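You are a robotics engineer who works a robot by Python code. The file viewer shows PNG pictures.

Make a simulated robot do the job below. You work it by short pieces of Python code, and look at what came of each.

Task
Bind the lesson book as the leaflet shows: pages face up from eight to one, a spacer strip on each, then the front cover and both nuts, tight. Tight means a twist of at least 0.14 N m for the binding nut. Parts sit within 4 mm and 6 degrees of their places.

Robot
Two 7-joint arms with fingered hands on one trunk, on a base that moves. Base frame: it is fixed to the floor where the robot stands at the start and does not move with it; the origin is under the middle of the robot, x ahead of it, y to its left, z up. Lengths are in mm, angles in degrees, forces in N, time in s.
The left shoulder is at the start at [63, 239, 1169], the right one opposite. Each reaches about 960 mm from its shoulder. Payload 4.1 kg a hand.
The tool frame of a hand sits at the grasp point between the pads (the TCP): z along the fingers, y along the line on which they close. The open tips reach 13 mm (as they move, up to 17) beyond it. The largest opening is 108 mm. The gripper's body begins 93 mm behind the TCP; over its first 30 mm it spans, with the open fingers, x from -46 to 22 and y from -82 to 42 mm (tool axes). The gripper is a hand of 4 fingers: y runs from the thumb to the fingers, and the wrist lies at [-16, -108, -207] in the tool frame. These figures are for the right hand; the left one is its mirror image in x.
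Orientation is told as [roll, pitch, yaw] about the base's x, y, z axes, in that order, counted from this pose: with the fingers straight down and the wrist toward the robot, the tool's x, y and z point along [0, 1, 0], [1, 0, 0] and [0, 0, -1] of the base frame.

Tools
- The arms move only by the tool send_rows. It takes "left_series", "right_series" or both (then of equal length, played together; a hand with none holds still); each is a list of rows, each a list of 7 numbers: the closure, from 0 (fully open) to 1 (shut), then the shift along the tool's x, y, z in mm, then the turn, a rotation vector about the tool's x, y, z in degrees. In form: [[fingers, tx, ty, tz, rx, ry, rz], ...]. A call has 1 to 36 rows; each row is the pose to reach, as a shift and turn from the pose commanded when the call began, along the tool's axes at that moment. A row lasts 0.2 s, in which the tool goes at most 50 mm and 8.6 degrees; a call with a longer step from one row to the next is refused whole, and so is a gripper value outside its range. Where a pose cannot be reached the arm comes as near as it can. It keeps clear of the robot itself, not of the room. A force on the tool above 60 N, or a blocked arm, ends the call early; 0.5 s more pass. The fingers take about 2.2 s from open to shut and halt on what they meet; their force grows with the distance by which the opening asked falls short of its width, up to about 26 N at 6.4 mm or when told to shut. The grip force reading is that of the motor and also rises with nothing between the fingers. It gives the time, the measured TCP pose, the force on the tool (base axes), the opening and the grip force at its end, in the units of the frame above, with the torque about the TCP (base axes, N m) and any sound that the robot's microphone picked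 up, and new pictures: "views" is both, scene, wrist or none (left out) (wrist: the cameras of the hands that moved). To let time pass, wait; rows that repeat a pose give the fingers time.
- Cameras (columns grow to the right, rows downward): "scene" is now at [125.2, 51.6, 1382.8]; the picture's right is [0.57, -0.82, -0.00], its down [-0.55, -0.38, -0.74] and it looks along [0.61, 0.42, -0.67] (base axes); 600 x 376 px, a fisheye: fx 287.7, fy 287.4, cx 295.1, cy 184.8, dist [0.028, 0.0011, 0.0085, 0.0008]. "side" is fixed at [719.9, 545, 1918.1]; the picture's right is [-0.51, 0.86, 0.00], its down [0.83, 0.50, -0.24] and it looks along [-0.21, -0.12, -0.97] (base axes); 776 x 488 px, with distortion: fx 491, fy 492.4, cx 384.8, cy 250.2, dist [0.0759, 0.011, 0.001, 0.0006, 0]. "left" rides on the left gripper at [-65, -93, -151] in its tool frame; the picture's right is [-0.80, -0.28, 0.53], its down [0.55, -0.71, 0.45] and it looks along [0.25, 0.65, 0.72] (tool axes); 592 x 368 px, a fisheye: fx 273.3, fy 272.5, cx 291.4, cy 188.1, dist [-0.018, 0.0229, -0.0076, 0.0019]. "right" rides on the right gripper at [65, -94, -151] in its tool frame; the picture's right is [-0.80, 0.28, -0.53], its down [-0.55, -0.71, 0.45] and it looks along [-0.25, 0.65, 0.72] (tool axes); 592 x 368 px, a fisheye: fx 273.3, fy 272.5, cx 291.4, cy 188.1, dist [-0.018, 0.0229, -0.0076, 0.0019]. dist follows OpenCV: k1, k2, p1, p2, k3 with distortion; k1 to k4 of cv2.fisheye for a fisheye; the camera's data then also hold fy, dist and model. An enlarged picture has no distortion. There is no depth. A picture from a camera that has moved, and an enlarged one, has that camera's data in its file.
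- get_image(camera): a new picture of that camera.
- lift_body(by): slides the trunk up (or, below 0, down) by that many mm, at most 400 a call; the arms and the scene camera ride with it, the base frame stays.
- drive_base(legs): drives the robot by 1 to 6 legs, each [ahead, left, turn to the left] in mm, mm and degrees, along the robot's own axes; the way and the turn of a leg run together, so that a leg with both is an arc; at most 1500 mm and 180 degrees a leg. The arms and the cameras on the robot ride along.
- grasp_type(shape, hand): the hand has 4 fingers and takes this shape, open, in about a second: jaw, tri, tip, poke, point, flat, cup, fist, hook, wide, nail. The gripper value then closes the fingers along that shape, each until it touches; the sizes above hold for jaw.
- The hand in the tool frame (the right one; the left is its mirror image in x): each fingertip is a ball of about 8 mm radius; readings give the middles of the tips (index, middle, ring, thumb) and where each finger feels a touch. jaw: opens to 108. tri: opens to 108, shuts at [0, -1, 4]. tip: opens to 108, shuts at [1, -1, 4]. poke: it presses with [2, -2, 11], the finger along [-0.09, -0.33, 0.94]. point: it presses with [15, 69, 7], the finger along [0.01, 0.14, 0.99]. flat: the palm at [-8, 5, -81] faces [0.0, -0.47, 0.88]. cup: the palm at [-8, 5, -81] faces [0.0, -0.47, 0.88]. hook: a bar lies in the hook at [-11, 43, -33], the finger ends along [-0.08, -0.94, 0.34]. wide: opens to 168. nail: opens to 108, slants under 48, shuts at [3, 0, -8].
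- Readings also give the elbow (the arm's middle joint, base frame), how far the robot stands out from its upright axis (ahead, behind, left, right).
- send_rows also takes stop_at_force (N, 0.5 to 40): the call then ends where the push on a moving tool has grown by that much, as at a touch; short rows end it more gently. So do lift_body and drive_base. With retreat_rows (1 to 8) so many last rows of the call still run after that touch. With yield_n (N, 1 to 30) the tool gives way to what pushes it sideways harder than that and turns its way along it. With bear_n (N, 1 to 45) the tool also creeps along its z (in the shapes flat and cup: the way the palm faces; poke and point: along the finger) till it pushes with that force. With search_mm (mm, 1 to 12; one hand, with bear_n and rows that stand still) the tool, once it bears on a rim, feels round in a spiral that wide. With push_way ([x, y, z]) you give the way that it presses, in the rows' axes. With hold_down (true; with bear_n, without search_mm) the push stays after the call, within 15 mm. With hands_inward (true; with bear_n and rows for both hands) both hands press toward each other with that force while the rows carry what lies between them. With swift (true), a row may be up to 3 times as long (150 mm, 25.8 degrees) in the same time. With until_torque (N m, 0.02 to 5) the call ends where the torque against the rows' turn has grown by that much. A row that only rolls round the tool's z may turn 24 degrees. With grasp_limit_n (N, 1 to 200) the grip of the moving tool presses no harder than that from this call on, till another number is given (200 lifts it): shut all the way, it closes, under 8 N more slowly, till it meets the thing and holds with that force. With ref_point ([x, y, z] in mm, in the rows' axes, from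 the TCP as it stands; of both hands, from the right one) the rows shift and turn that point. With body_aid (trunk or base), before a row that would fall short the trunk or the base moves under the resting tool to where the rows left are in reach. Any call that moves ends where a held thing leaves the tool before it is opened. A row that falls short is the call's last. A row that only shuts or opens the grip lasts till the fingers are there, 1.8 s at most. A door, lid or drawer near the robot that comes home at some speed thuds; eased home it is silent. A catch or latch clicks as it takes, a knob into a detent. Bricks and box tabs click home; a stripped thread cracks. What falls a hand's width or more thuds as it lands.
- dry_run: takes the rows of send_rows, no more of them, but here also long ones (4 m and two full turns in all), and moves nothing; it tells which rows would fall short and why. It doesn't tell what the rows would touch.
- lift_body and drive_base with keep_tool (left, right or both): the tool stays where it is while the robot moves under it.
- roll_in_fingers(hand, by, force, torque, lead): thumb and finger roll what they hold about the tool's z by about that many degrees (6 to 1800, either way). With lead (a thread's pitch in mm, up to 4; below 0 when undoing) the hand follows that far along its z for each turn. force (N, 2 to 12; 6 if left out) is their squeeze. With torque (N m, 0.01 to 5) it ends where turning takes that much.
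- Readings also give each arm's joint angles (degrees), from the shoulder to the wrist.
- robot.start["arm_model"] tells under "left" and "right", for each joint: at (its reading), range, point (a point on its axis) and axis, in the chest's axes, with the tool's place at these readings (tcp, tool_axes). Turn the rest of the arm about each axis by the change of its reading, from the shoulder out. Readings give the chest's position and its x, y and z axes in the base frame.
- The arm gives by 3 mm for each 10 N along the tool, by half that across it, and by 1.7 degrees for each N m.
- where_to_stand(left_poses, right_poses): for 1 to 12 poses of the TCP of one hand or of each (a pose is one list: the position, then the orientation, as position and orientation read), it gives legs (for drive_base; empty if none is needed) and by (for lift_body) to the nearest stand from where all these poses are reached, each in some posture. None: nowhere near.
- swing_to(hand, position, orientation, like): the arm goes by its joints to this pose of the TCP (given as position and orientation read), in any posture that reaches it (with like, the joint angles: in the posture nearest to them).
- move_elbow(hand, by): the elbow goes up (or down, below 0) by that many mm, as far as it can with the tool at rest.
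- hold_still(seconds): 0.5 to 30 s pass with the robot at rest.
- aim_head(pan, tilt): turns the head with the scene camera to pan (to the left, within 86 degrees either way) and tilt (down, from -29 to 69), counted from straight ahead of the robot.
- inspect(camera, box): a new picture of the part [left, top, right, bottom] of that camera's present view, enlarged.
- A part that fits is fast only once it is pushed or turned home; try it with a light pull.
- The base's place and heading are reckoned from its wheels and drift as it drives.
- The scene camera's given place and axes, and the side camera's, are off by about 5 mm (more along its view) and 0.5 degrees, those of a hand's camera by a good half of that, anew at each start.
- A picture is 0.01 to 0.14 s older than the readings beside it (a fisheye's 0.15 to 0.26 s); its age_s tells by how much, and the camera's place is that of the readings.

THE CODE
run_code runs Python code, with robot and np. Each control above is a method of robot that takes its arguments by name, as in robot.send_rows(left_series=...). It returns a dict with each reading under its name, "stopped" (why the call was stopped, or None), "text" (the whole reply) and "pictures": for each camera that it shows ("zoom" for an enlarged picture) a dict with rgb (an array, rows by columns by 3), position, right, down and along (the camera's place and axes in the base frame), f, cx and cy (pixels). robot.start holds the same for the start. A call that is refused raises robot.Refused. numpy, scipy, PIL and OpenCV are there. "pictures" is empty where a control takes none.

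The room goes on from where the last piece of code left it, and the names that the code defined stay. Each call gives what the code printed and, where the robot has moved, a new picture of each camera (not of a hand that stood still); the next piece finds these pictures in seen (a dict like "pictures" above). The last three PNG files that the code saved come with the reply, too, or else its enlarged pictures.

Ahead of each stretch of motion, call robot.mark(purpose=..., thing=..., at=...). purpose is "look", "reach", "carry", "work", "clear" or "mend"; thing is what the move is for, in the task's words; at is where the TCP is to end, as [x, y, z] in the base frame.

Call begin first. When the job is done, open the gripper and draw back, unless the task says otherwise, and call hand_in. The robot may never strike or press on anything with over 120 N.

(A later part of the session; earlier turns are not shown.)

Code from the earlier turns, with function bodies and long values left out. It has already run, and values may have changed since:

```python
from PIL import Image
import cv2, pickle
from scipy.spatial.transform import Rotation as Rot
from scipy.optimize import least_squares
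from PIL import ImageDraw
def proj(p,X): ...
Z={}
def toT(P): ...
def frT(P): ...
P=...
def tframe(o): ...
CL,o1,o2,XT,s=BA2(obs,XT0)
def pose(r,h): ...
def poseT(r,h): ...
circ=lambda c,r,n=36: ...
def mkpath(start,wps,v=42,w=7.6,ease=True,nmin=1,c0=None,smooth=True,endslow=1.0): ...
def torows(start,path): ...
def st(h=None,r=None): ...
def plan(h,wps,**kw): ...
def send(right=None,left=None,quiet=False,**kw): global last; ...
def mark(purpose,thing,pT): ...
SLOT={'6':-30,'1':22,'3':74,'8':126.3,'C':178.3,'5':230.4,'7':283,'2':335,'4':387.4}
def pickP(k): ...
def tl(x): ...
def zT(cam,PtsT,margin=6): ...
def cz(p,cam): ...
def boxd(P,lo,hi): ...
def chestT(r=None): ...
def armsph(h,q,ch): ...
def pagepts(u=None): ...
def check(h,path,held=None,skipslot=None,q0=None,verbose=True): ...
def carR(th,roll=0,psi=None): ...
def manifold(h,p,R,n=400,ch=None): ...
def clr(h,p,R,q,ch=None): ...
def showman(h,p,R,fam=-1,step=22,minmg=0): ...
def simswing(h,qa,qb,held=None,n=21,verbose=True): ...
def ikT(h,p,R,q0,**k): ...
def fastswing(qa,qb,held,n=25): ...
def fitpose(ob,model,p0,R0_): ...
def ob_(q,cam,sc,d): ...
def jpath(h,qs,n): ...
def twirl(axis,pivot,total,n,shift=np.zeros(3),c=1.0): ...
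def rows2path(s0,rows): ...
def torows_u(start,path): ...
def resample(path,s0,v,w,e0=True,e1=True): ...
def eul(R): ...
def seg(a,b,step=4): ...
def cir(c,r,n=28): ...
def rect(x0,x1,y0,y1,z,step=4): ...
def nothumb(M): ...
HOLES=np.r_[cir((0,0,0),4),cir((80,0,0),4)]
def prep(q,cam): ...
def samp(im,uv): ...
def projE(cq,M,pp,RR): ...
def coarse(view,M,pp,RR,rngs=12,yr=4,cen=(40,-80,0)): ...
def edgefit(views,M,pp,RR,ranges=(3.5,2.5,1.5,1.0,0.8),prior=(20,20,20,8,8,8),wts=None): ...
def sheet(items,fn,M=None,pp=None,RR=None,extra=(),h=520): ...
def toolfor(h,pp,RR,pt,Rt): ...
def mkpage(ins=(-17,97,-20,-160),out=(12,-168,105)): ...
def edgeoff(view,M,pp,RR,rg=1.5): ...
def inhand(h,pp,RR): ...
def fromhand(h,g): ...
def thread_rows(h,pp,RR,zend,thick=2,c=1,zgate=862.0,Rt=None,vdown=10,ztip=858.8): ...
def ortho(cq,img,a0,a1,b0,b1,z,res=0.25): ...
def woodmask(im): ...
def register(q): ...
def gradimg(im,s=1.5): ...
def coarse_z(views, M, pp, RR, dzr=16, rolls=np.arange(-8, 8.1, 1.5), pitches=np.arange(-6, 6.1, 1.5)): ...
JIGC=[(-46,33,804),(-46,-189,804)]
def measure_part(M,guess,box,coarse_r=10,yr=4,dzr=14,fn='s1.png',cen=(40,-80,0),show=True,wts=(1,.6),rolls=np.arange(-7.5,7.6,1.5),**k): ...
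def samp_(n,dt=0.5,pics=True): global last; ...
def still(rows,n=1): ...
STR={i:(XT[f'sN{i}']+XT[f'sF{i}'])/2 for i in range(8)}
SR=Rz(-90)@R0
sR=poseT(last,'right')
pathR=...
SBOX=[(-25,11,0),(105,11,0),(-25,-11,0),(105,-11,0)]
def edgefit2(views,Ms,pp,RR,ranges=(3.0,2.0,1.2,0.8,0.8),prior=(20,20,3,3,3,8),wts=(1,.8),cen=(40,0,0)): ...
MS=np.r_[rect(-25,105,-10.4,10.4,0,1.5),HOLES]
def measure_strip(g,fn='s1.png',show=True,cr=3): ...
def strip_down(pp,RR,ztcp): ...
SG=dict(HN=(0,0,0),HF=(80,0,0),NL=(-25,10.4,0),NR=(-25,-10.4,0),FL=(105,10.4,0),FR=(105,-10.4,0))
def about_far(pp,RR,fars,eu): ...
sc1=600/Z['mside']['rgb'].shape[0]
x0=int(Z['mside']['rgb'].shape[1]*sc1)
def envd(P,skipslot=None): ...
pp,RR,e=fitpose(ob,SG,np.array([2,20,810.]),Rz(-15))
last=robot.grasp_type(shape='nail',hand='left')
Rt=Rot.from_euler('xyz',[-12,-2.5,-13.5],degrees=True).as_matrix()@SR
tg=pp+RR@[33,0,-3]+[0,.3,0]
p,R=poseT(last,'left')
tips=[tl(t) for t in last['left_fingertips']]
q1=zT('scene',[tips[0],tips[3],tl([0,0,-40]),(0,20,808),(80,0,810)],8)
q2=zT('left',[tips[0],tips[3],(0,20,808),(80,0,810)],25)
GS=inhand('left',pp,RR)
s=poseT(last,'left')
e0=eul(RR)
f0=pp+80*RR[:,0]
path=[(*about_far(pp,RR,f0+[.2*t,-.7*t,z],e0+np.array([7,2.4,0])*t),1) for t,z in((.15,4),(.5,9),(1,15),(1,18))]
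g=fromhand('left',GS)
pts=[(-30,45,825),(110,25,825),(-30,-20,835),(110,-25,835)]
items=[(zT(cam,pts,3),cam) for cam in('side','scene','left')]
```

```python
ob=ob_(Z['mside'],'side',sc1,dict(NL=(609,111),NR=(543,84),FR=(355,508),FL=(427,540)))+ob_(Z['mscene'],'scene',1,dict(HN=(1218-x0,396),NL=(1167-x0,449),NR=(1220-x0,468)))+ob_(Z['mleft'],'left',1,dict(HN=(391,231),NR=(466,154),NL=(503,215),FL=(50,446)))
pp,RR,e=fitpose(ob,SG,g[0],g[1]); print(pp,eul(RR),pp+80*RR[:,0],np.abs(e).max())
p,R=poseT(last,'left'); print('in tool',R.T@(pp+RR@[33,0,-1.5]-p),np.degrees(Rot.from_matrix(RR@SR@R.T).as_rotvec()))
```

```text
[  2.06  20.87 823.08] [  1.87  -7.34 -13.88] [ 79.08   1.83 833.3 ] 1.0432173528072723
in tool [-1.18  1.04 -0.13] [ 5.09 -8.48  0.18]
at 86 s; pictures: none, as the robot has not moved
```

```python
GS=inhand('left',pp,RR); s=poseT(last,'left'); e0=eul(RR); f0=pp+80*RR[:,0]
path=[(*about_far(pp,RR,[f0[0]+.6*t,f0[1]-1.2*t,z],[e0[0],e0[1]*(1-t),y]),1) for t,z,y in((.4,837,e0[2]),(.8,844,e0[2]),(1,852,e0[2]),(1,860,e0[2]),(1,866,e0[2]),(1,868,-9),(1,868,-3),(1,868,0))]
r=send(left=still(torows(s,path),2))
g=fromhand('left',GS); print(g[0],eul(g[1]))
MS_side=MS[(MS[:,0]>74)|(MS[:,0]<-13)]
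pp,RR=measure_strip(g,cr=3)
q=zT('left',[(0,0,866),(30,0,866),(-25,0,866),(0,0,845)],14); sheet([(q,'left')],'s2.png',MS,pp,RR,[XT['pN']],h=592)
```

```text
left T [ 33.2  -1.8 866. ] ori [ -6.8  -5.1 -89. ] open 14.6 gf 3.1 F [-0.5 -0.5 -0.6] tq [ 0.04 -0.03  0.01] q [ 35.  26. -53.  95.  80. -71. -51.] tips [[-2.6, 14.8, -7.2], [8.7, -4.5, -58.2], [27.2, -5.5, -67.0], [-0.3, -14.7, -9.0]] {'left_touch': [[2.8, 10.7, 0.7], None, None, [-0.1, -10.1, -2.9]]}
t 88.2 stopped None chest z 1373.2 {}
[ -0.95  -2.95 867.7 ] [ 1.8  -0.27  0.09]
strip [ -1.19  -2.16 867.02] [4.94 1.46 1.78] far hole [ 78.74   0.32 864.97] (0.19, 0.85) reg [[0.16, 0.96], [0.58, 0.92]]
at 88 s; pictures: scene, left, side, s1.png, s2.png
```

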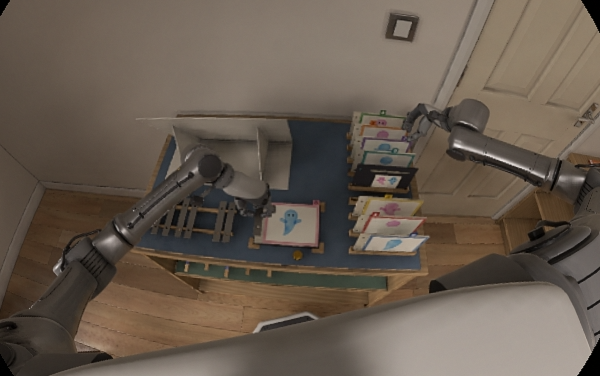

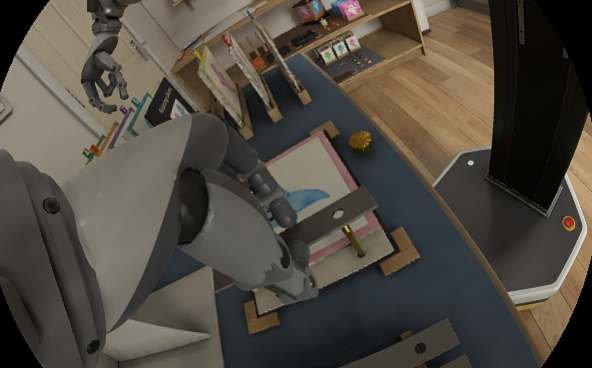

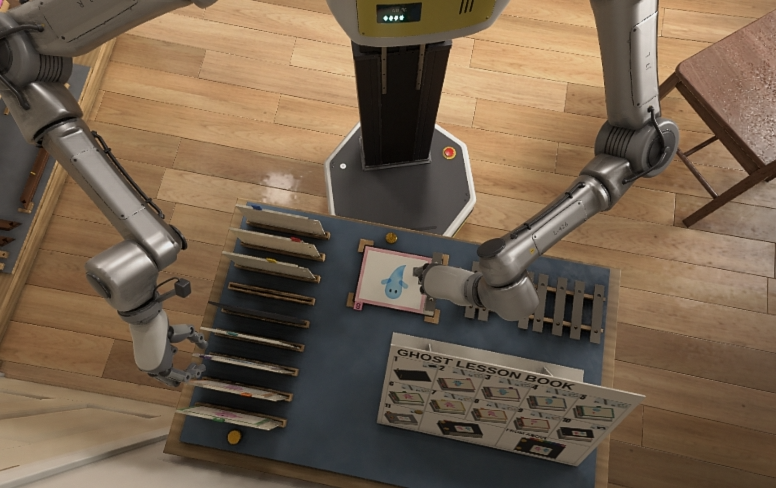

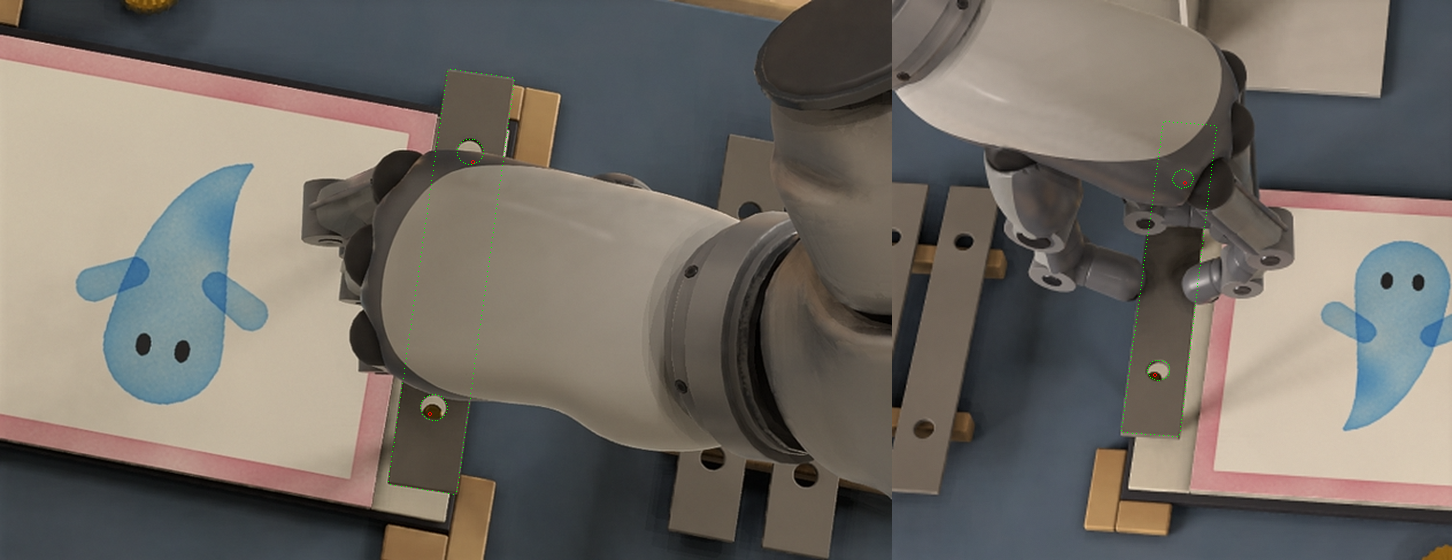

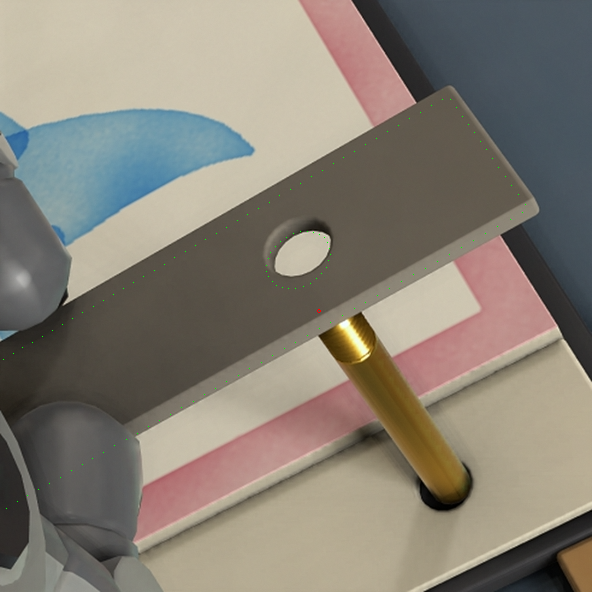

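```python
def strip_to(pp,RR,z,n=2,roll=None,nst=2,zfirst=None):
    global GS
    GS=inhand('left',pp,RR); s=poseT(last,'left')
    Rt=Rot.from_euler('xyz',[eul(RR)[0] if roll is None else roll,0,0],degrees=True).as_matrix(); off=(Rt@[0,0,-1.5])[:2]
    zc=(pp+40*RR[:,0])[2]; z1=zc if zfirst is None else zfirst
    path=[(*toolfor('left',pp,RR,(*(-off),zz),Rt),1) for zz in np.linspace(z1,z,n)]
    return still(torows(s,path),nst)
r=send(left=strip_to(pp,RR,863,roll=2))
pp,RR=measure_strip(fromhand('left',GS),cr=2)
q=zT('left',[(0,0,866),(30,0,866),(-25,0,866),(0,0,845)],14); sheet([(q,'left')],'s2.png',MS,pp,RR,[XT['pN']],h=592)
```

```text
left T [ 35.5   0.8 863. ] ori [ -5.4  -7.9 -90.9] open 12.9 gf 3.2 F [ 0.7 -0.7  1.5] tq [0.   0.   0.03] q [ 35.  26. -52.  94.  82. -70. -56.] tips [[-2.9, 14.1, -6.8], [8.7, -4.5, -58.2], [27.2, -5.5, -67.0], [-0.3, -14.7, -9.0]] {'left_touch': [[3.6, 9.8, 0.3], None, None, [-0.1, -10.7, -2.7]]}
t 89.5 stopped None chest z 1373.2 {}
strip [  0.17  -0.57 864.85] [4.22 3.34 0.21] far hole [ 80.04  -0.28 860.19] (0.17, 0.78) reg [[0.07, 0.85], [0.53, 0.62]]
at 89 s; pictures: scene, left, side, s1.png, s2.png
```

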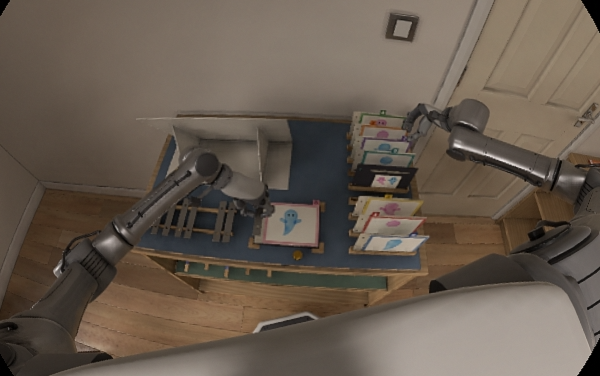

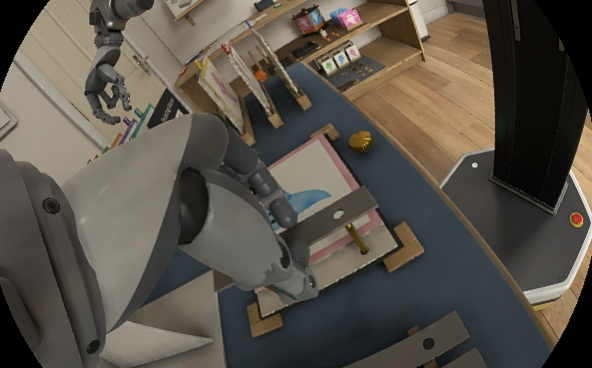

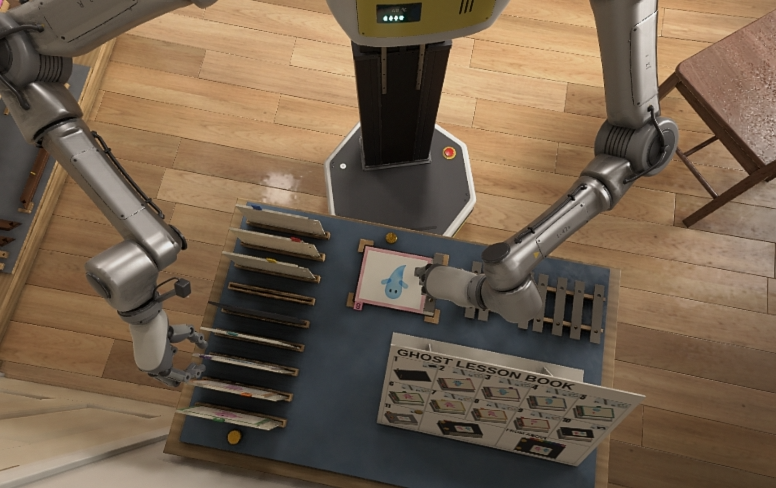

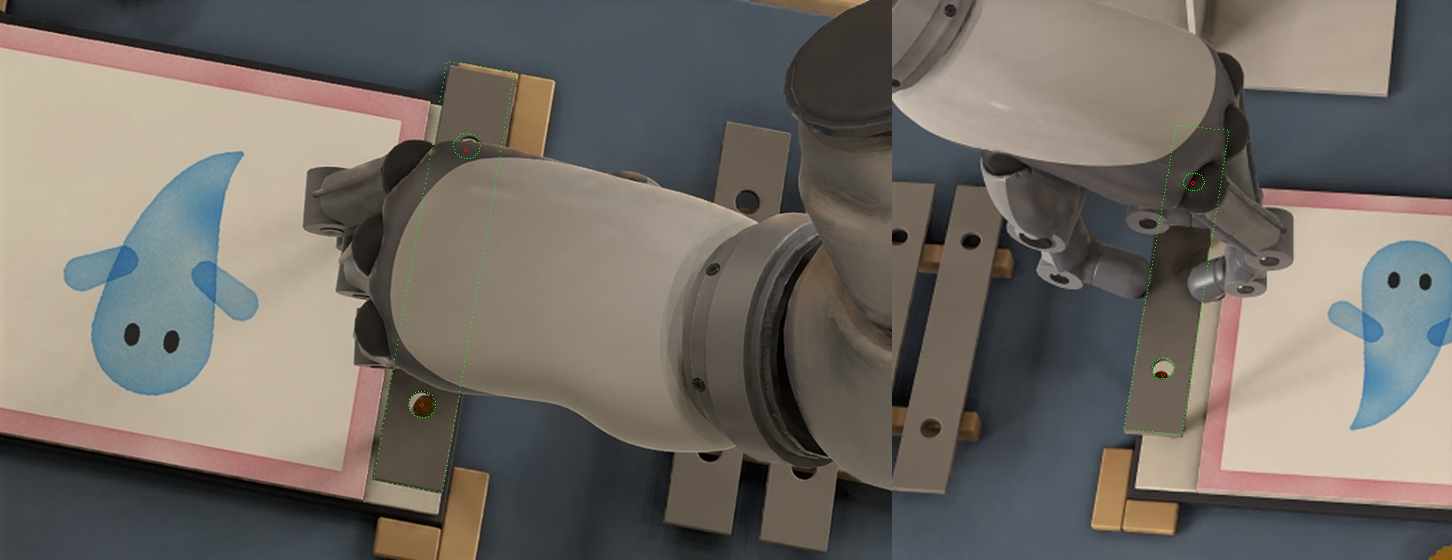

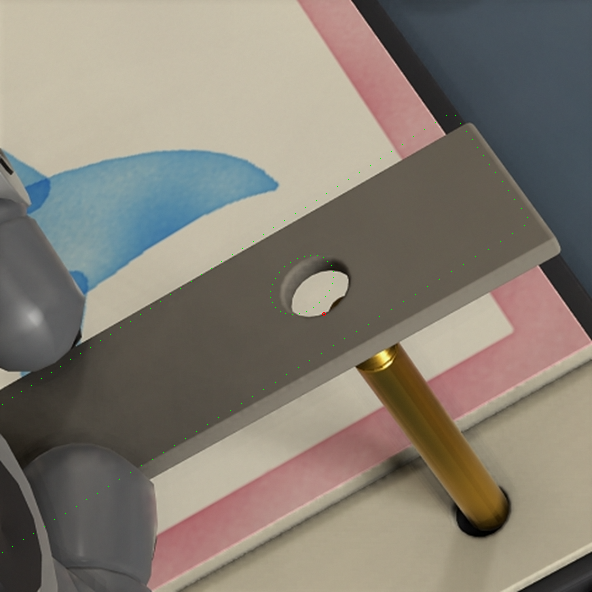

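```python
def crop(cam,P,half,out=440,ext=(),q=None):
    q=q or zT(cam,[P],20); cq=cz(q,cam); uv=proj(cq,frT(np.array(P,float)))[0]; sc=cq['f']/((frT(np.array(P,float))-cq['position'])@cq['along']); k=out/(2*half*sc)
    M=np.array([[k,0,out/2-k*uv[0]],[0,k,out/2-k*uv[1]]]); im=cv2.warpAffine(q['rgb'],M,(out,out),flags=cv2.INTER_CUBIC)
    im=Image.fromarray((255*(im/255.)**.7).astype(np.uint8)); d=ImageDraw.Draw(im)
    for L,col in ext:
        for u,v in proj(cq,frT(np.array(L,float)[:,:3]))@M[:,:2].T+M[:,2]: d.ellipse([u-.8,v-.8,u+.8,v+.8],fill=col)
    return im
def hcat(ims,fn):
    W=Image.new('RGB',(sum(i.width for i in ims),max(i.height for i in ims))); x=0
    for i in ims: W.paste(i,(x,0)); x+=i.width
    W.save(fn)
def rings(pp,RR): return [(HOLES[:,:3]@RR.T+pp,(0,255,0)),(np.r_[cir((0,0,858.8),1.8,14),cir((80,0,858.8),1.8,14)],(255,0,0))]
cov=[(np.r_[seg(XT['cFR'],XT['cNR'],1.5),seg(XT['cNL'],XT['cNR'],1.5),seg(XT['cFR'],XT['cFL'],1.5),seg(XT['cNL'],XT['cFL'],1.5)],(0,255,255))]
hcat([crop('side',(80,0,860),9,ext=rings(pp,RR)),crop('side',(-12,0,862),18,ext=rings(pp,RR)+[(MS[:,:3]@RR.T+pp,(0,255,0))]),crop('side',XT['cNR'],14,ext=cov)],'s1.png')
hcat([crop('scene',(0,0,860),9,ext=rings(pp,RR)),crop('left',(0,0,850),22,ext=rings(pp,RR)),crop('side',XT['cFL'],14,ext=cov)],'s2.png')
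```

```text
at 89 s; pictures: s1.png, s2.png
```

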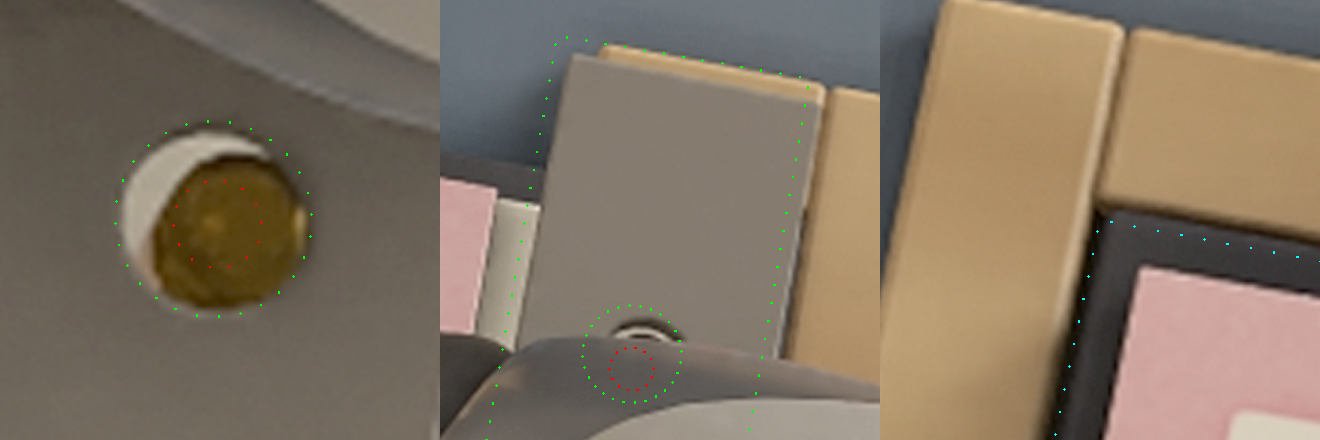

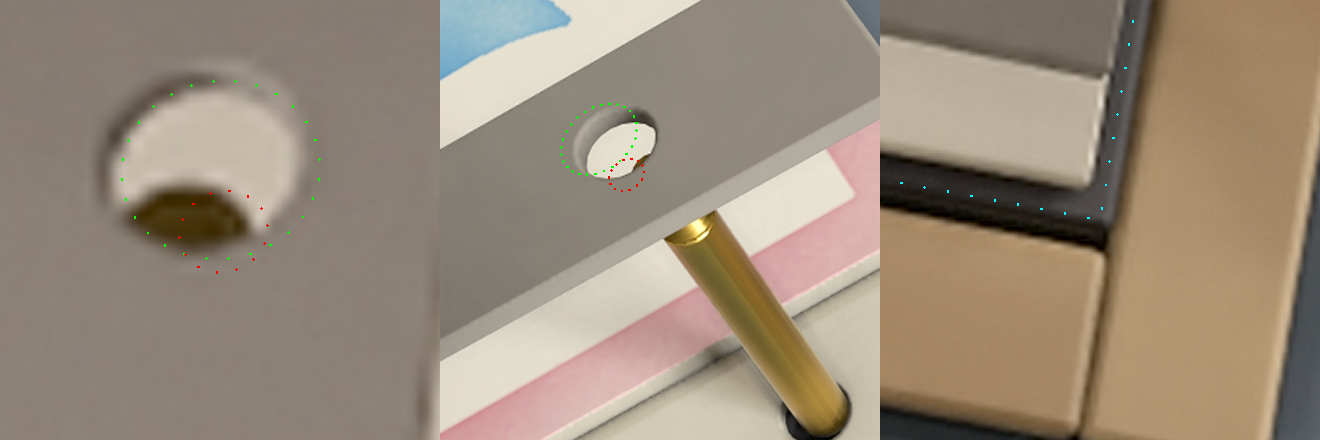

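```python
def strip_samples(step=1.5,w=10.4):
    L=[]
    for a,b,n in[((-25,w),(105,w),(0,1)),((-25,-w),(105,-w),(0,-1)),((-25,-w+1),(-25,w-1),(-1,0)),((105,-w+1),(105,w-1),(1,0))]:
        for m in seg((*a,0),(*b,0),step): L.append((*m[:2],*n,0))
    for c in(0,80):
        for t in np.arange(32)*np.pi/16: L.append((c+4*np.cos(t),4*np.sin(t),-np.cos(t),-np.sin(t),1))
    return np.array(L)
SS=strip_samples()
def sil(cq,S,pp,RR,th):
    c=RR.T@(toT(cq['position'])-pp); vis=((c[:2]-S[:,:2])*S[:,2:4]).sum(1)>0
    P=np.c_[S[:,:2],np.where(vis,-th,0)]; return P,vis
def silfit(views,Ss,pp,RR,th=3,ranges=(3,2,1.5,1.2),prior=(20,20,4,8,5,8),free=(0.02,0.25,1.5),wts=(1,.7,1),cen=(40,0,0),dbg=None):
    cen=np.array(cen,float); c00,R00=pp+RR@cen,RR.copy(); nv=len(views); x=np.zeros(6+3*nv)
    for rg in ranges:
        data=[]
        for vi,((cq,im),S) in enumerate(zip(views,Ss)):
            off=x[6+3*vi:9+3*vi]; P,vis=sil(cq,S,pp+off,RR,th); N=np.c_[S[:,2:4],0*S[:,0]]
            W=lambda Q:proj(cq,frT(Q@RR.T+pp+off))
            uv=W(P); t=W(P+0.3*np.c_[-N[:,1],N[:,0],0*N[:,0]])-uv; t/=np.linalg.norm(t,axis=1)[:,None]; nn=np.c_[-t[:,1],t[:,0]]
            nn*=np.sign(((W(P+.3*N)-uv)*nn).sum(1))[:,None]; sc=cq['f']/((frT(P@RR.T+pp)-cq['position'])@cq['along'])
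            inner=samp(im,W(np.c_[S[:,:2],0*S[:,0]]-N*(rg+.3))); ref=np.median(inner,0)
            chroma=np.linalg.norm(inner/inner.sum(1,keepdims=True)-ref/ref.sum(),axis=1); br=np.abs(np.log(inner.sum(1)/ref.sum()))
            ss=np.linspace(-1,1,61); Pp=uv[:,None]+(ss[None]*rg*sc[:,None])[...,None]*nn[:,None]; col=samp(im,Pp)
            d=np.linalg.norm(col-inner[:,None],axis=-1); thr=np.clip(.5*d.max(1),.11,.2); over=d>thr[:,None]; i=over.argmax(1)
            g=np.linalg.norm(np.gradient(col,axis=1),axis=-1); win=np.abs(np.arange(61)[None]-i[:,None])<=max(2,int(0.35/rg*30)); j=(g*win).argmax(1); ar=np.arange(len(S))
            H,Wd=im.shape[:2]; ok=over.any(1)&(i>1)&(chroma<.012)&(br<.16)&(uv[:,0]>3)&(uv[:,0]<Wd-4)&(uv[:,1]>3)&(uv[:,1]<H-4)
            data.append((cq,P[ok],Pp[ar,j][ok],nn[ok],sc[ok],wts[vi]*np.where(S[ok,4]>0,1.3,1)))
        def res(x):
            R2=Rot.from_rotvec(x[3:6]).as_matrix()@R00; p2=c00+x[:3]-R2@cen
            return np.concatenate([w*((proj(cq,frT(m@R2.T+p2+x[6+3*vi:9+3*vi]))-t)*n).sum(1)/sc for vi,(cq,m,t,n,sc,w) in enumerate(data)]+[0.5*np.r_[x[:3],np.degrees(x[3:6])]/np.array(prior),0.5*x[6:]/np.repeat(free[:nv],3)])
        nd=sum(len(d[1]) for d in data); fs=max(.2,rg/5)
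        def rres(x):
            r=res(x); r[:nd]=np.sign(r[:nd])*fs*np.sqrt(np.log1p((r[:nd]/fs)**2)); return r
        s=least_squares(rres,x,x_scale=np.r_[1,1,1,.01,.01,.01,np.ones(3*nv)]); x=s.x
        RR=Rot.from_rotvec(x[3:6]).as_matrix()@R00; pp=c00+x[:3]-RR@cen
    e=res(x)[:nd]; k=np.cumsum([0]+[len(d[1]) for d in data])
    return pp,RR,[(int(k[i+1]-k[i]),round(float(np.median(np.abs(e[k[i]:k[i+1]]))),2) if k[i+1]>k[i] else None) for i in range(nv)],x[6:].reshape(-1,3),data
def measure_strip(g,fn='s1.png',show=True,ranges=(3,2,1.5,1.2)):
    pts=np.array(SBOX,float)@g[1].T+g[0]
    qd=zT('side',pts,9); qs,reg=register(zT('scene',np.r_[pts,JIGC],5))
    qs2=dict(zT('scene',pts,8)); qs2['position']=qs['position']
    ql=zT('left',np.array([(-25,11,0),(-25,-11,0),(30,11,0),(30,-11,0),(0,0,-20)])@g[1].T+g[0],12)
    items=[(qd,'side'),(qs2,'scene'),(ql,'left')]; views=[prep(*x) for x in items]
    Ss=[SS[(SS[:,0]>74)|(SS[:,0]<-12)],SS[SS[:,0]<14],SS[SS[:,0]<18]]
    pp,RR,qual,offs,data=silfit(views,Ss,*g,ranges=ranges)
    print('strip',pp.round(2),eul(RR).round(2),'far hole',(pp+80*RR[:,0]).round(2),qual,'offs',offs[1:].round(1).tolist())
    if show:
        E=lambda o:[(MS[:,:3]@RR.T+pp+o,(0,255,0)),(np.r_[cir((0,0,858.8),1.8,14),cir((80,0,858.8),1.8,14)][:,:3]+o,(255,0,0))]
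        hcat([crop('side',pp+90*RR[:,0],19,330,E(0),qd),crop('side',pp-12*RR[:,0],19,330,E(0),qd),crop('scene',pp-8*RR[:,0],21,330,E(offs[1]),qs2),crop('left',pp-[0,0,4],24,330,E(offs[2]),ql)],fn)
    return pp,RR
pp,RR=measure_strip(fromhand('left',GS))
```

```text
strip [  0.76   0.13 863.85] [ 1.56 -1.72 -0.52] far hole [ 80.72  -0.59 866.25] [(91, 0.18), (90, 0.12), (92, 0.14)] offs [[0.1, -0.3, -0.0], [-1.9, -0.1, 0.4]]
at 89 s; pictures: s1.png
```

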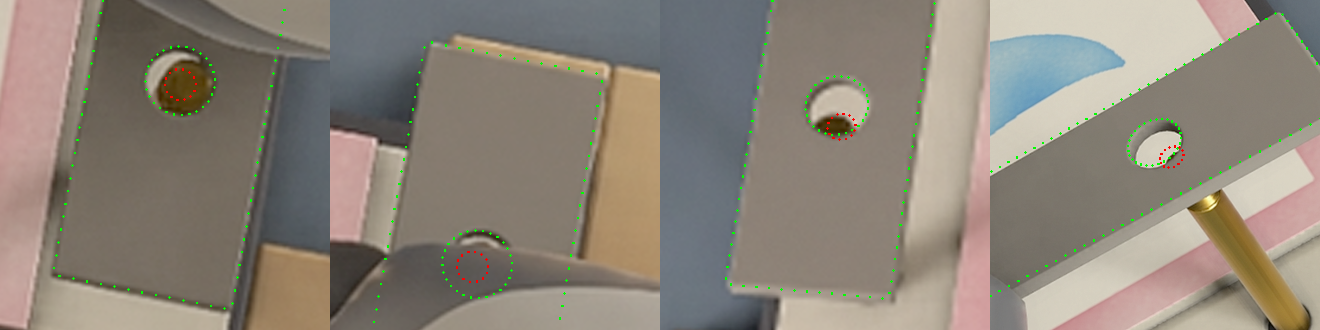

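```python
import inspect as _I
st()
pp,RR=measure_strip((pp,RR))
```

```text
left T [ 35.5   0.8 863. ] ori [ -5.4  -7.9 -90.9] open 12.9 gf 3.2 F [ 0.7 -0.7  1.5] tq [0.   0.   0.03] q [ 35.  26. -52.  94.  82. -70. -56.] tips [[-2.9, 14.1, -6.8], [8.7, -4.5, -58.2], [27.2, -5.5, -67.0], [-0.3, -14.7, -9.0]] {'left_touch': [[3.6, 9.8, 0.3], None, None, [-0.1, -10.7, -2.7]]}
right T [ 283.8 -415.7  964.8] ori [19.5  0.1 -0. ] open 27.8 gf 0.1 F [ 0.1 -0.   1.2] tq [-0.04  0.   -0.01] q [ 10.  76. -39. 106.  36. -32.  76.] tips [[9.1, 20.4, 3.5], [-10.2, 20.4, 3.5], [-27.0, -7.4, -59.9], [-0.8, -21.1, 2.7]] {}
t 89.5 stopped None chest z 1373.2 {}
strip [  0.79   0.22 863.85] [ 1.59 -1.9  -0.58] far hole [ 80.75  -0.6  866.51] [(92, 0.15), (90, 0.12), (91, 0.13)] offs [[0.1, -0.3, -0.0], [-1.9, -0.4, 0.3]]
at 89 s; pictures: s1.png
```

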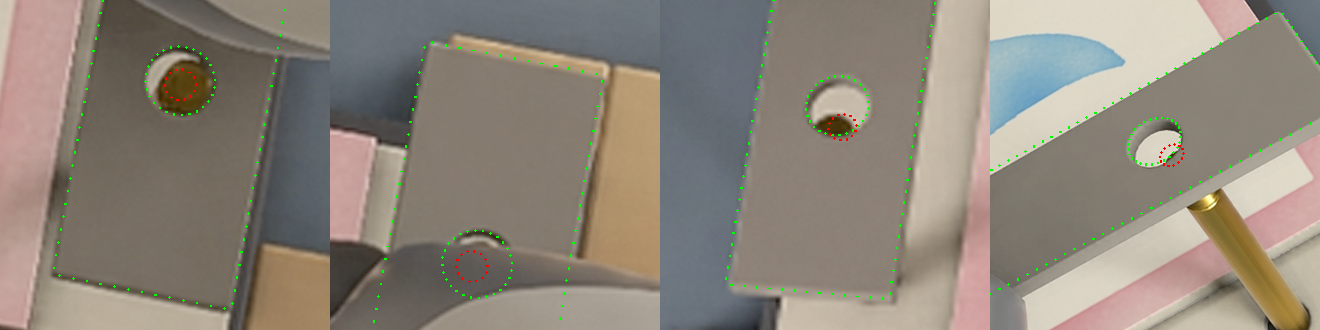

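```python
mark('carry','spacer strip',(35,0.8,861))
rows=strip_to(pp+[0.2,-0.2,0],RR,862.6,n=1,zfirst=862.6,nst=2)
print(np.round(rows,2))
send(left=rows)
pp,RR=measure_strip(fromhand('left',GS))
```

```text
[[ 1.   -0.83 -0.6   2.43 -0.1  -1.81 -0.84]
 [ 1.   -0.83 -0.6   2.43 -0.1  -1.81 -0.84]
 [ 1.   -0.83 -0.6   2.43 -0.1  -1.81 -0.84]]
left T [ 34.3   0.4 859.1] ori [ -7.4  -8.  -90.3] open 14.1 gf 3.1 F [ 0.4  0.2 -0.8] tq [-0.   -0.01  0.  ] q [ 35.  25. -52.  92.  84. -71. -56.] tips [[-3.2, 14.3, -8.8], [8.7, -4.5, -58.2], [27.2, -5.5, -67.0], [-1.4, -15.9, -8.6]] {'left_touch': [[2.4, 9.9, -1.3], None, None, [0.3, -11.5, -2.5]]}
t 90.2 stopped None chest z 1373.2 {}
strip [ -0.24   1.98 861.96] [-1.15 -0.25 -0.93] far hole [ 79.75   0.69 862.31] [(93, 0.17), (94, 0.12), (91, 0.12)] offs [[-0.0, 0.2, 0.0], [-0.6, 0.6, 0.6]]
at 90 s; pictures: scene, left, side, s1.png
```

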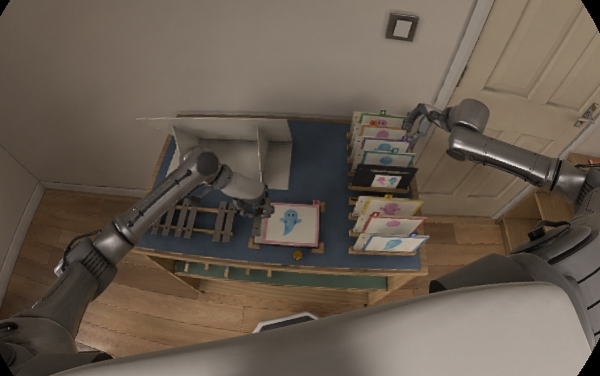

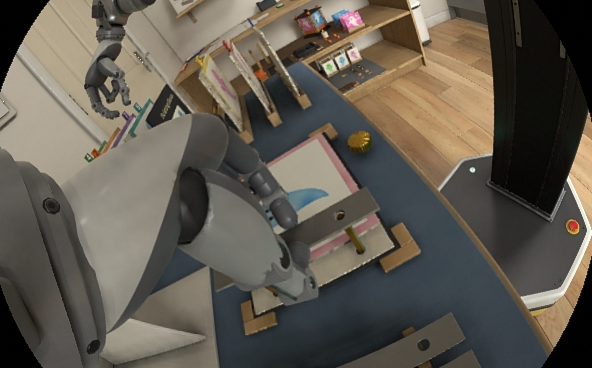

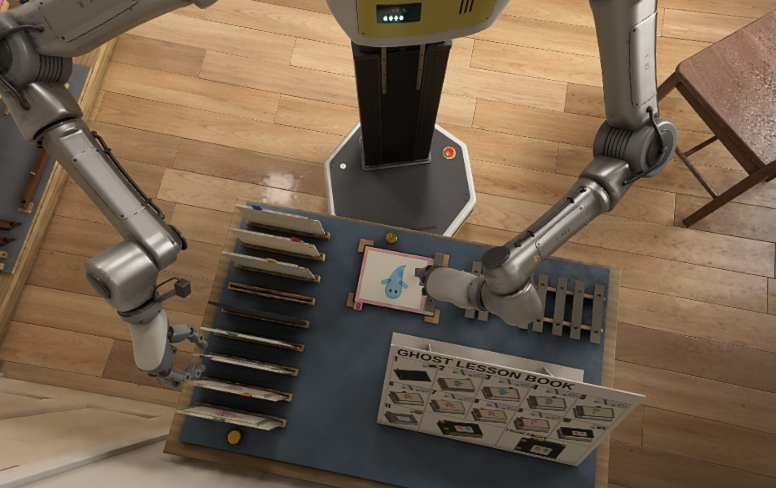

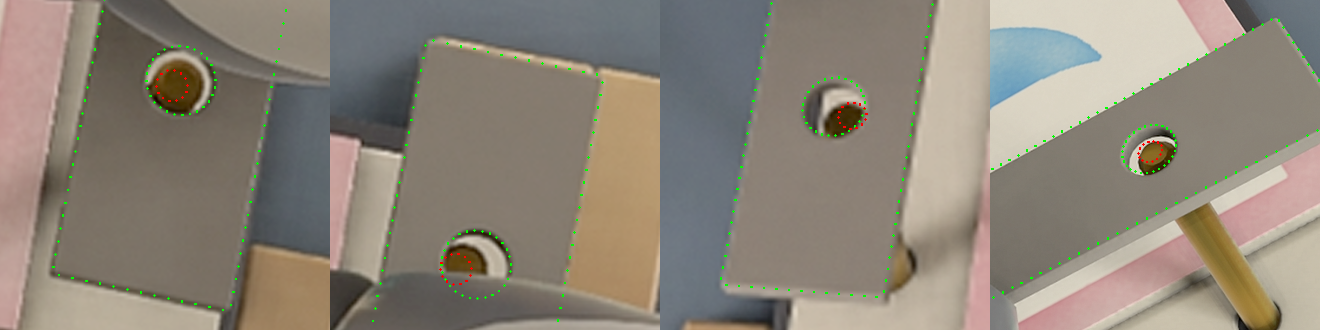

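```python
mark('carry','spacer strip',(34,0,856))
rows=strip_to(pp+[0.0,-0.3,0],RR,859.3,n=2,zfirst=862.2,nst=2)
print(np.round(rows,2))
send(left=rows)
pp,RR=measure_strip(fromhand('left',GS))
```

```text
[[ 1.    0.25  1.09  0.03 -0.12 -0.12 -0.94]
 [ 1.    0.62  0.69  2.88 -0.12 -0.12 -0.94]
 [ 1.    0.62  0.69  2.88 -0.12 -0.12 -0.94]
 [ 1.    0.62  0.69  2.88 -0.12 -0.12 -0.94]]
left T [ 33.2  -0.  856.2] ori [ -7.5  -7.9 -89.3] open 14.1 gf 3.8 F [-0.3  0.3 -0.3] tq [0.03 0.01 0.01] q [ 35.  25. -52.  92.  83. -70. -55.] tips [[-3.2, 14.3, -8.8], [8.7, -4.5, -58.2], [27.2, -5.5, -67.0], [-1.4, -15.9, -8.6]] {'left_touch': [[2.0, 9.7, -0.3], None, None, [-0.9, -11.5, -2.4]]}
t 91.1 stopped None chest z 1373.2 {}
strip [ -1.02   1.18 859.69] [-1.54  0.39 -0.07] far hole [ 78.98   1.08 859.15] [(93, 0.21), (93, 0.14), (83, 0.1)] offs [[-0.1, 0.2, 0.0], [-1.5, -1.4, 1.2]]
at 91 s; pictures: scene, side, s1.png
```

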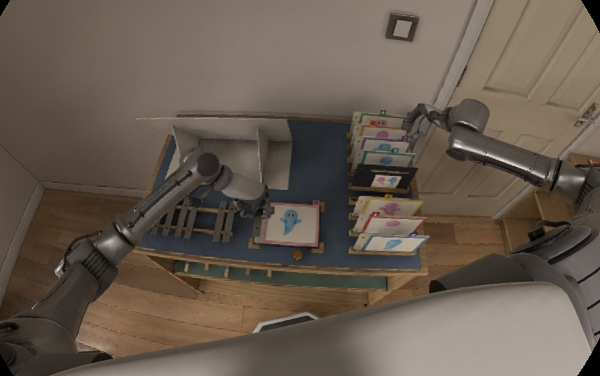

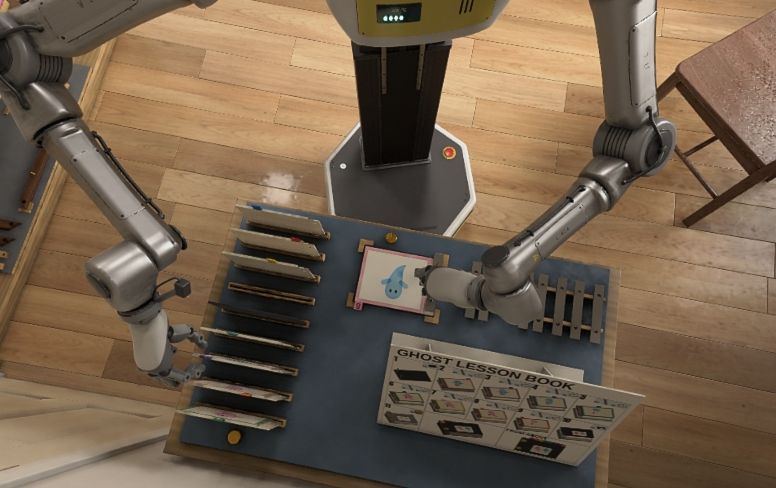

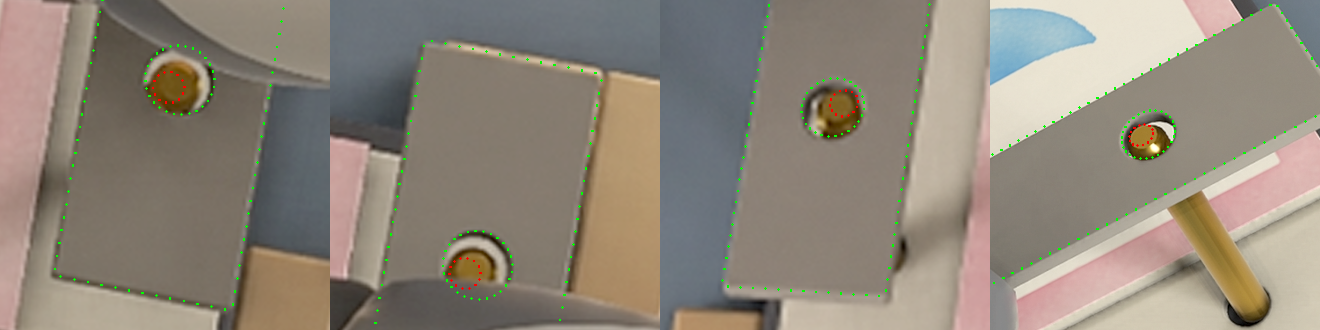

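```python
PO=np.array([-0.3,0.6,0])
p,R=poseT(last,'left'); s=(p,R)
pe=p+[0.6,-0.4,819.5-859.4]
mark('carry','spacer strip',pe)
rows=torows(s,[(p+(pe-p)*f,R,1) for f in (0.15,0.4,0.68,0.9,1.0)])
send(left=still(rows,1),stop_at_force=3)
```

```text
left T [ 34.4  -0.5 817.2] ori [ -7.5  -7.9 -89.3] open 13.8 gf 2.9 F [ 0.1  0.4 -0.2] tq [-0.01 -0.03 -0.03] q [ 34.  23. -53.  86.  83. -68. -60.] tips [[-3.2, 14.3, -8.8], [8.7, -4.5, -58.2], [27.2, -5.5, -67.0], [-1.4, -15.9, -8.6]] {'left_touch': [[2.3, 10.0, -1.2], None, None, [0.1, -10.7, -3.2]]}
t 93.3 stopped None chest z 1373.2 {}
at 93 s; pictures: scene, left, side
```

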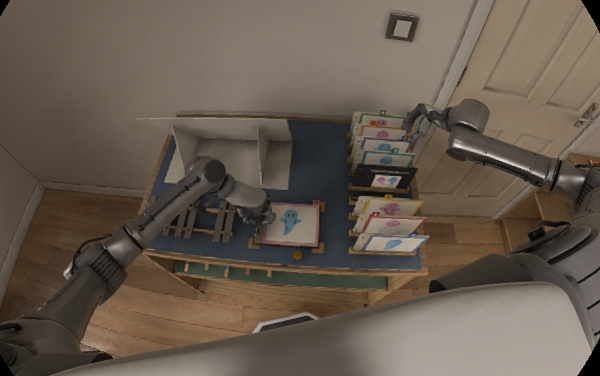

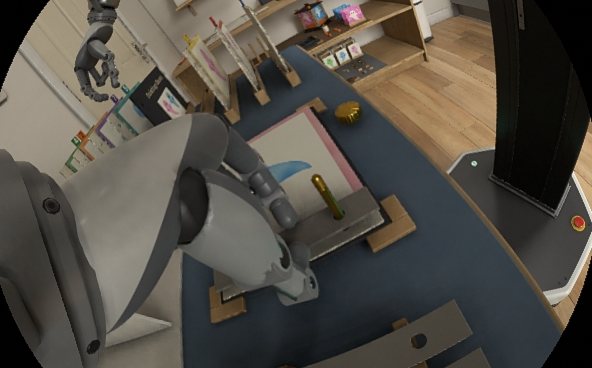

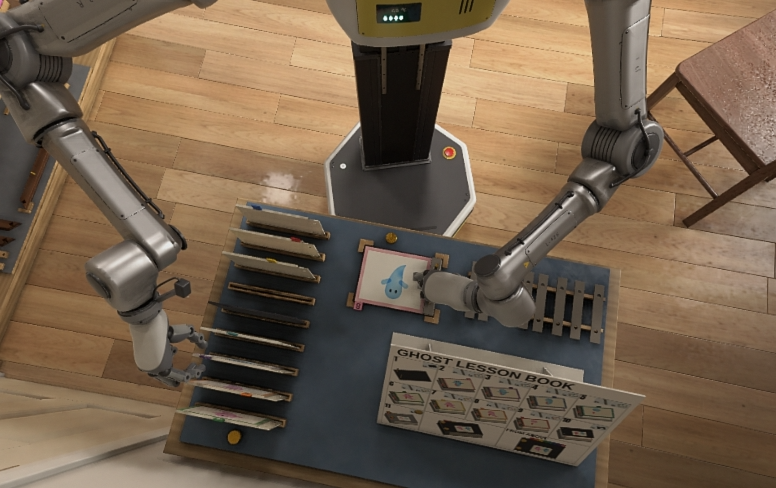

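```python
print(SLOT, STR)
k=7
P=pickP(k); print(P, carR(0).round(3))
q=zT('side',[(SLOT[k]-60,-250,931),(SLOT[k]+60,-460,931)],10)
top=seg((SLOT[k],-263,931.4),(SLOT[k],-443,931.4),30) if True else None
im1=crop('side',(SLOT[k],-360,931),110,600,[(top,(0,255,0))],q)
q=zT('side',[(-40,80,816),(100,385,816)],10)
ex=[(np.array([(a,b,816.6) for a in np.linspace(-35.2,94.8,14) for b in (bb-10.4,bb+10.4)]),(0,255,0)) for bb in (93.1,123,211.6,243.6,285.8,324.4,367.1)]
im2=crop('side',(30,235,816),165,700,ex,q)
hcat([im1,im2],'s1.png')
```

```text
{'6': -30, '1': 22, '3': 74, '8': 126.3, 'C': 178.3, '5': 230.4, '7': 283, '2': 335, '4': 387.4} {0: array([ 29.78,  93.07, 816.61]), 1: array([ 29.29, 125.92, 816.61]), 2: array([ 29.76, 170.08, 816.63]), 3: array([ 29.85, 211.56, 816.63]), 4: array([ 30.1 , 243.59, 816.64]), 5: array([ 29.69, 285.79, 816.64]), 6: array([ 29.75, 324.42, 816.64]), 7: array([ 29.95, 367.12, 816.63])}
Traceback (most recent call last):
  File "code95", line 3, in <module>
    P=pickP(k); print(P, carR(0).round(3))
  File "code24", line 52, in pickP
    def pickP(k): return np.array([SLOT[k],-274.7-UG,917.4])
                                   ~~~~^^^
KeyError: 7
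at 93 s; pictures: none, as the robot has not moved
```

```python
k='7'
P=pickP(k); print(P, carR(0).round(3))
q=zT('side',[(SLOT[k]-60,-250,931),(SLOT[k]+60,-460,931)],10)
top=np.array([(SLOT[k],b,931.4) for b in np.linspace(-263,-443,25)])
im1=crop('side',(SLOT[k],-360,931),110,600,[(top,(0,255,0))],q)
q=zT('side',[(-40,80,816),(100,385,816)],10)
ex=[(np.array([(a,b,816.6) for a in np.linspace(-35.2,94.8,14) for b in (bb-10.4,bb+10.4)]),(0,255,0)) for bb in (93.1,123,211.6,243.6,285.8,324.4,367.1)]
im2=crop('side',(30,235,816),165,700,ex,q)
hcat([im1,im2],'s1.png')
```

```text
[ 283.  -416.7  917.4] [[ 0.    1.    0.  ]
 [ 0.95  0.    0.33]
 [ 0.33  0.   -0.95]]
at 93 s; pictures: s1.png
```

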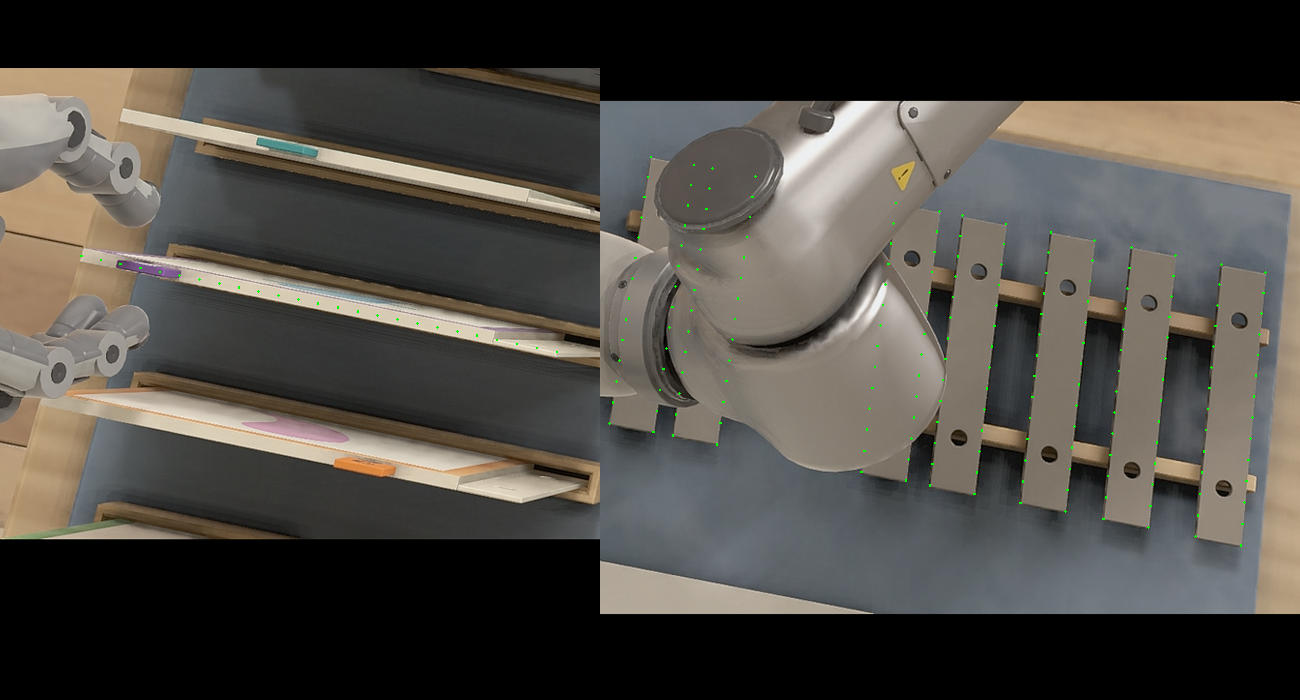

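```python
s=poseT(last,'left'); p,R=s
pathL=[(p+[0,0,1],R,.72),(p+[0,0,2],R,.70)]+mkpath((p+[0,0,2],R),[(p+[0,0,55],R,.68),((28,120,905),SR,.6),((26,367,880),SR,.5)],c0=.70)
check('left',pathL+[((26,367.1,819.2),SR,.765)])
sR=poseT(last,'right')
pathR=mkpath(sR,[(pickP('7')+[-1,0,0],carR(0),.77)],c0=.76,v=18)
check('right',pathR,skipslot='7')
print(robot.dry_run(left_series=torows(s,pathL+[((26,367.1,819.2),SR,.765)]))['text'])
```

```text
0 [ 34.  -1. 818.] [ 34.  23. -54.  85.  83. -68. -61.] err 0.0 hand -5 ('stack2', 1) held 99 
1 [ 34.  -1. 819.] [ 34.  23. -54.  86.  84. -68. -61.] err 0.0 hand -4 ('stack2', 1) held 99 
2 [ 34.  -1. 840.] [ 35.  25. -54.  89.  84. -68. -58.] err 0.0 hand 9 ('posts', 0) held 99 
3 [ 34.  -0. 875.] [ 36.  27. -54.  95.  85. -69. -53.] err 0.0 hand 14 ('posts', 0) held 99 
4 [ 32.  35. 893.] [ 37.  32. -54. 100.  83. -69. -52.] err 0.0 hand 35 ('posts', 0) held 99 
5 [ 30.  76. 901.] [ 37.  37. -53. 104.  82. -69. -53.] err 0.0 hand 69 ('posts', 0) held 99 
6 [ 28. 116. 905.] [ 36.  41. -52. 105.  84. -69. -56.] err 0.0 hand 91 ('table', 1) held 99 
7 [ 27. 158. 905.] [ 36.  45. -51. 102.  88. -69. -61.] err 0.0 hand 91 ('table', 0) held 99 
8 [ 27. 199. 904.] [ 37.  47. -50.  99.  92. -70. -67.] err 0.0 hand 83 ('strut', 17) held 99 
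9 [ 27. 240. 902.] [ 37.  50. -49.  94.  96. -72. -73.] err 0.0 hand 83 ('strut', 16) held 99 
10 [ 26. 281. 898.] [ 37.  51. -48.  89.  99. -74. -79.] err 0.0 hand 84 ('table', 0) held 99 
11 [ 26. 321. 891.] [ 38.  51. -47.  82. 101. -76. -86.] err 0.0 hand 77 ('table', 0) held 99 
12 [ 26. 351. 884.] [ 39.  51. -47.  75. 102. -78. -91.] err 0.0 hand 70 ('table', 0) held 99 
13 [ 26. 367. 880.] [ 40.  50. -47.  72. 103. -79. -94.] err 0.0 hand 66 ('table', 0) held 99 
Traceback (most recent call last):
  File "code97", line 3, in <module>
    check('left',pathL+[((26,367.1,819.2),SR,.765)])
    ~~~~~^^^^^^^^^^^^^^^^^^^^^^^^^^^^^^^^^^^^^^^^^^^
  File "code28", line 42, in check
    if verbose: print(i,p.round(),q.round(),'err',round(err,1),'hand',round(a[0]),a[1:],'held',round(b[0]),b[1])
                        ^^^^^^^
AttributeError: 'tuple' object has no attribute 'round'. Did you mean: 'count'?
at 93 s; pictures: none, as the robot has not moved
```

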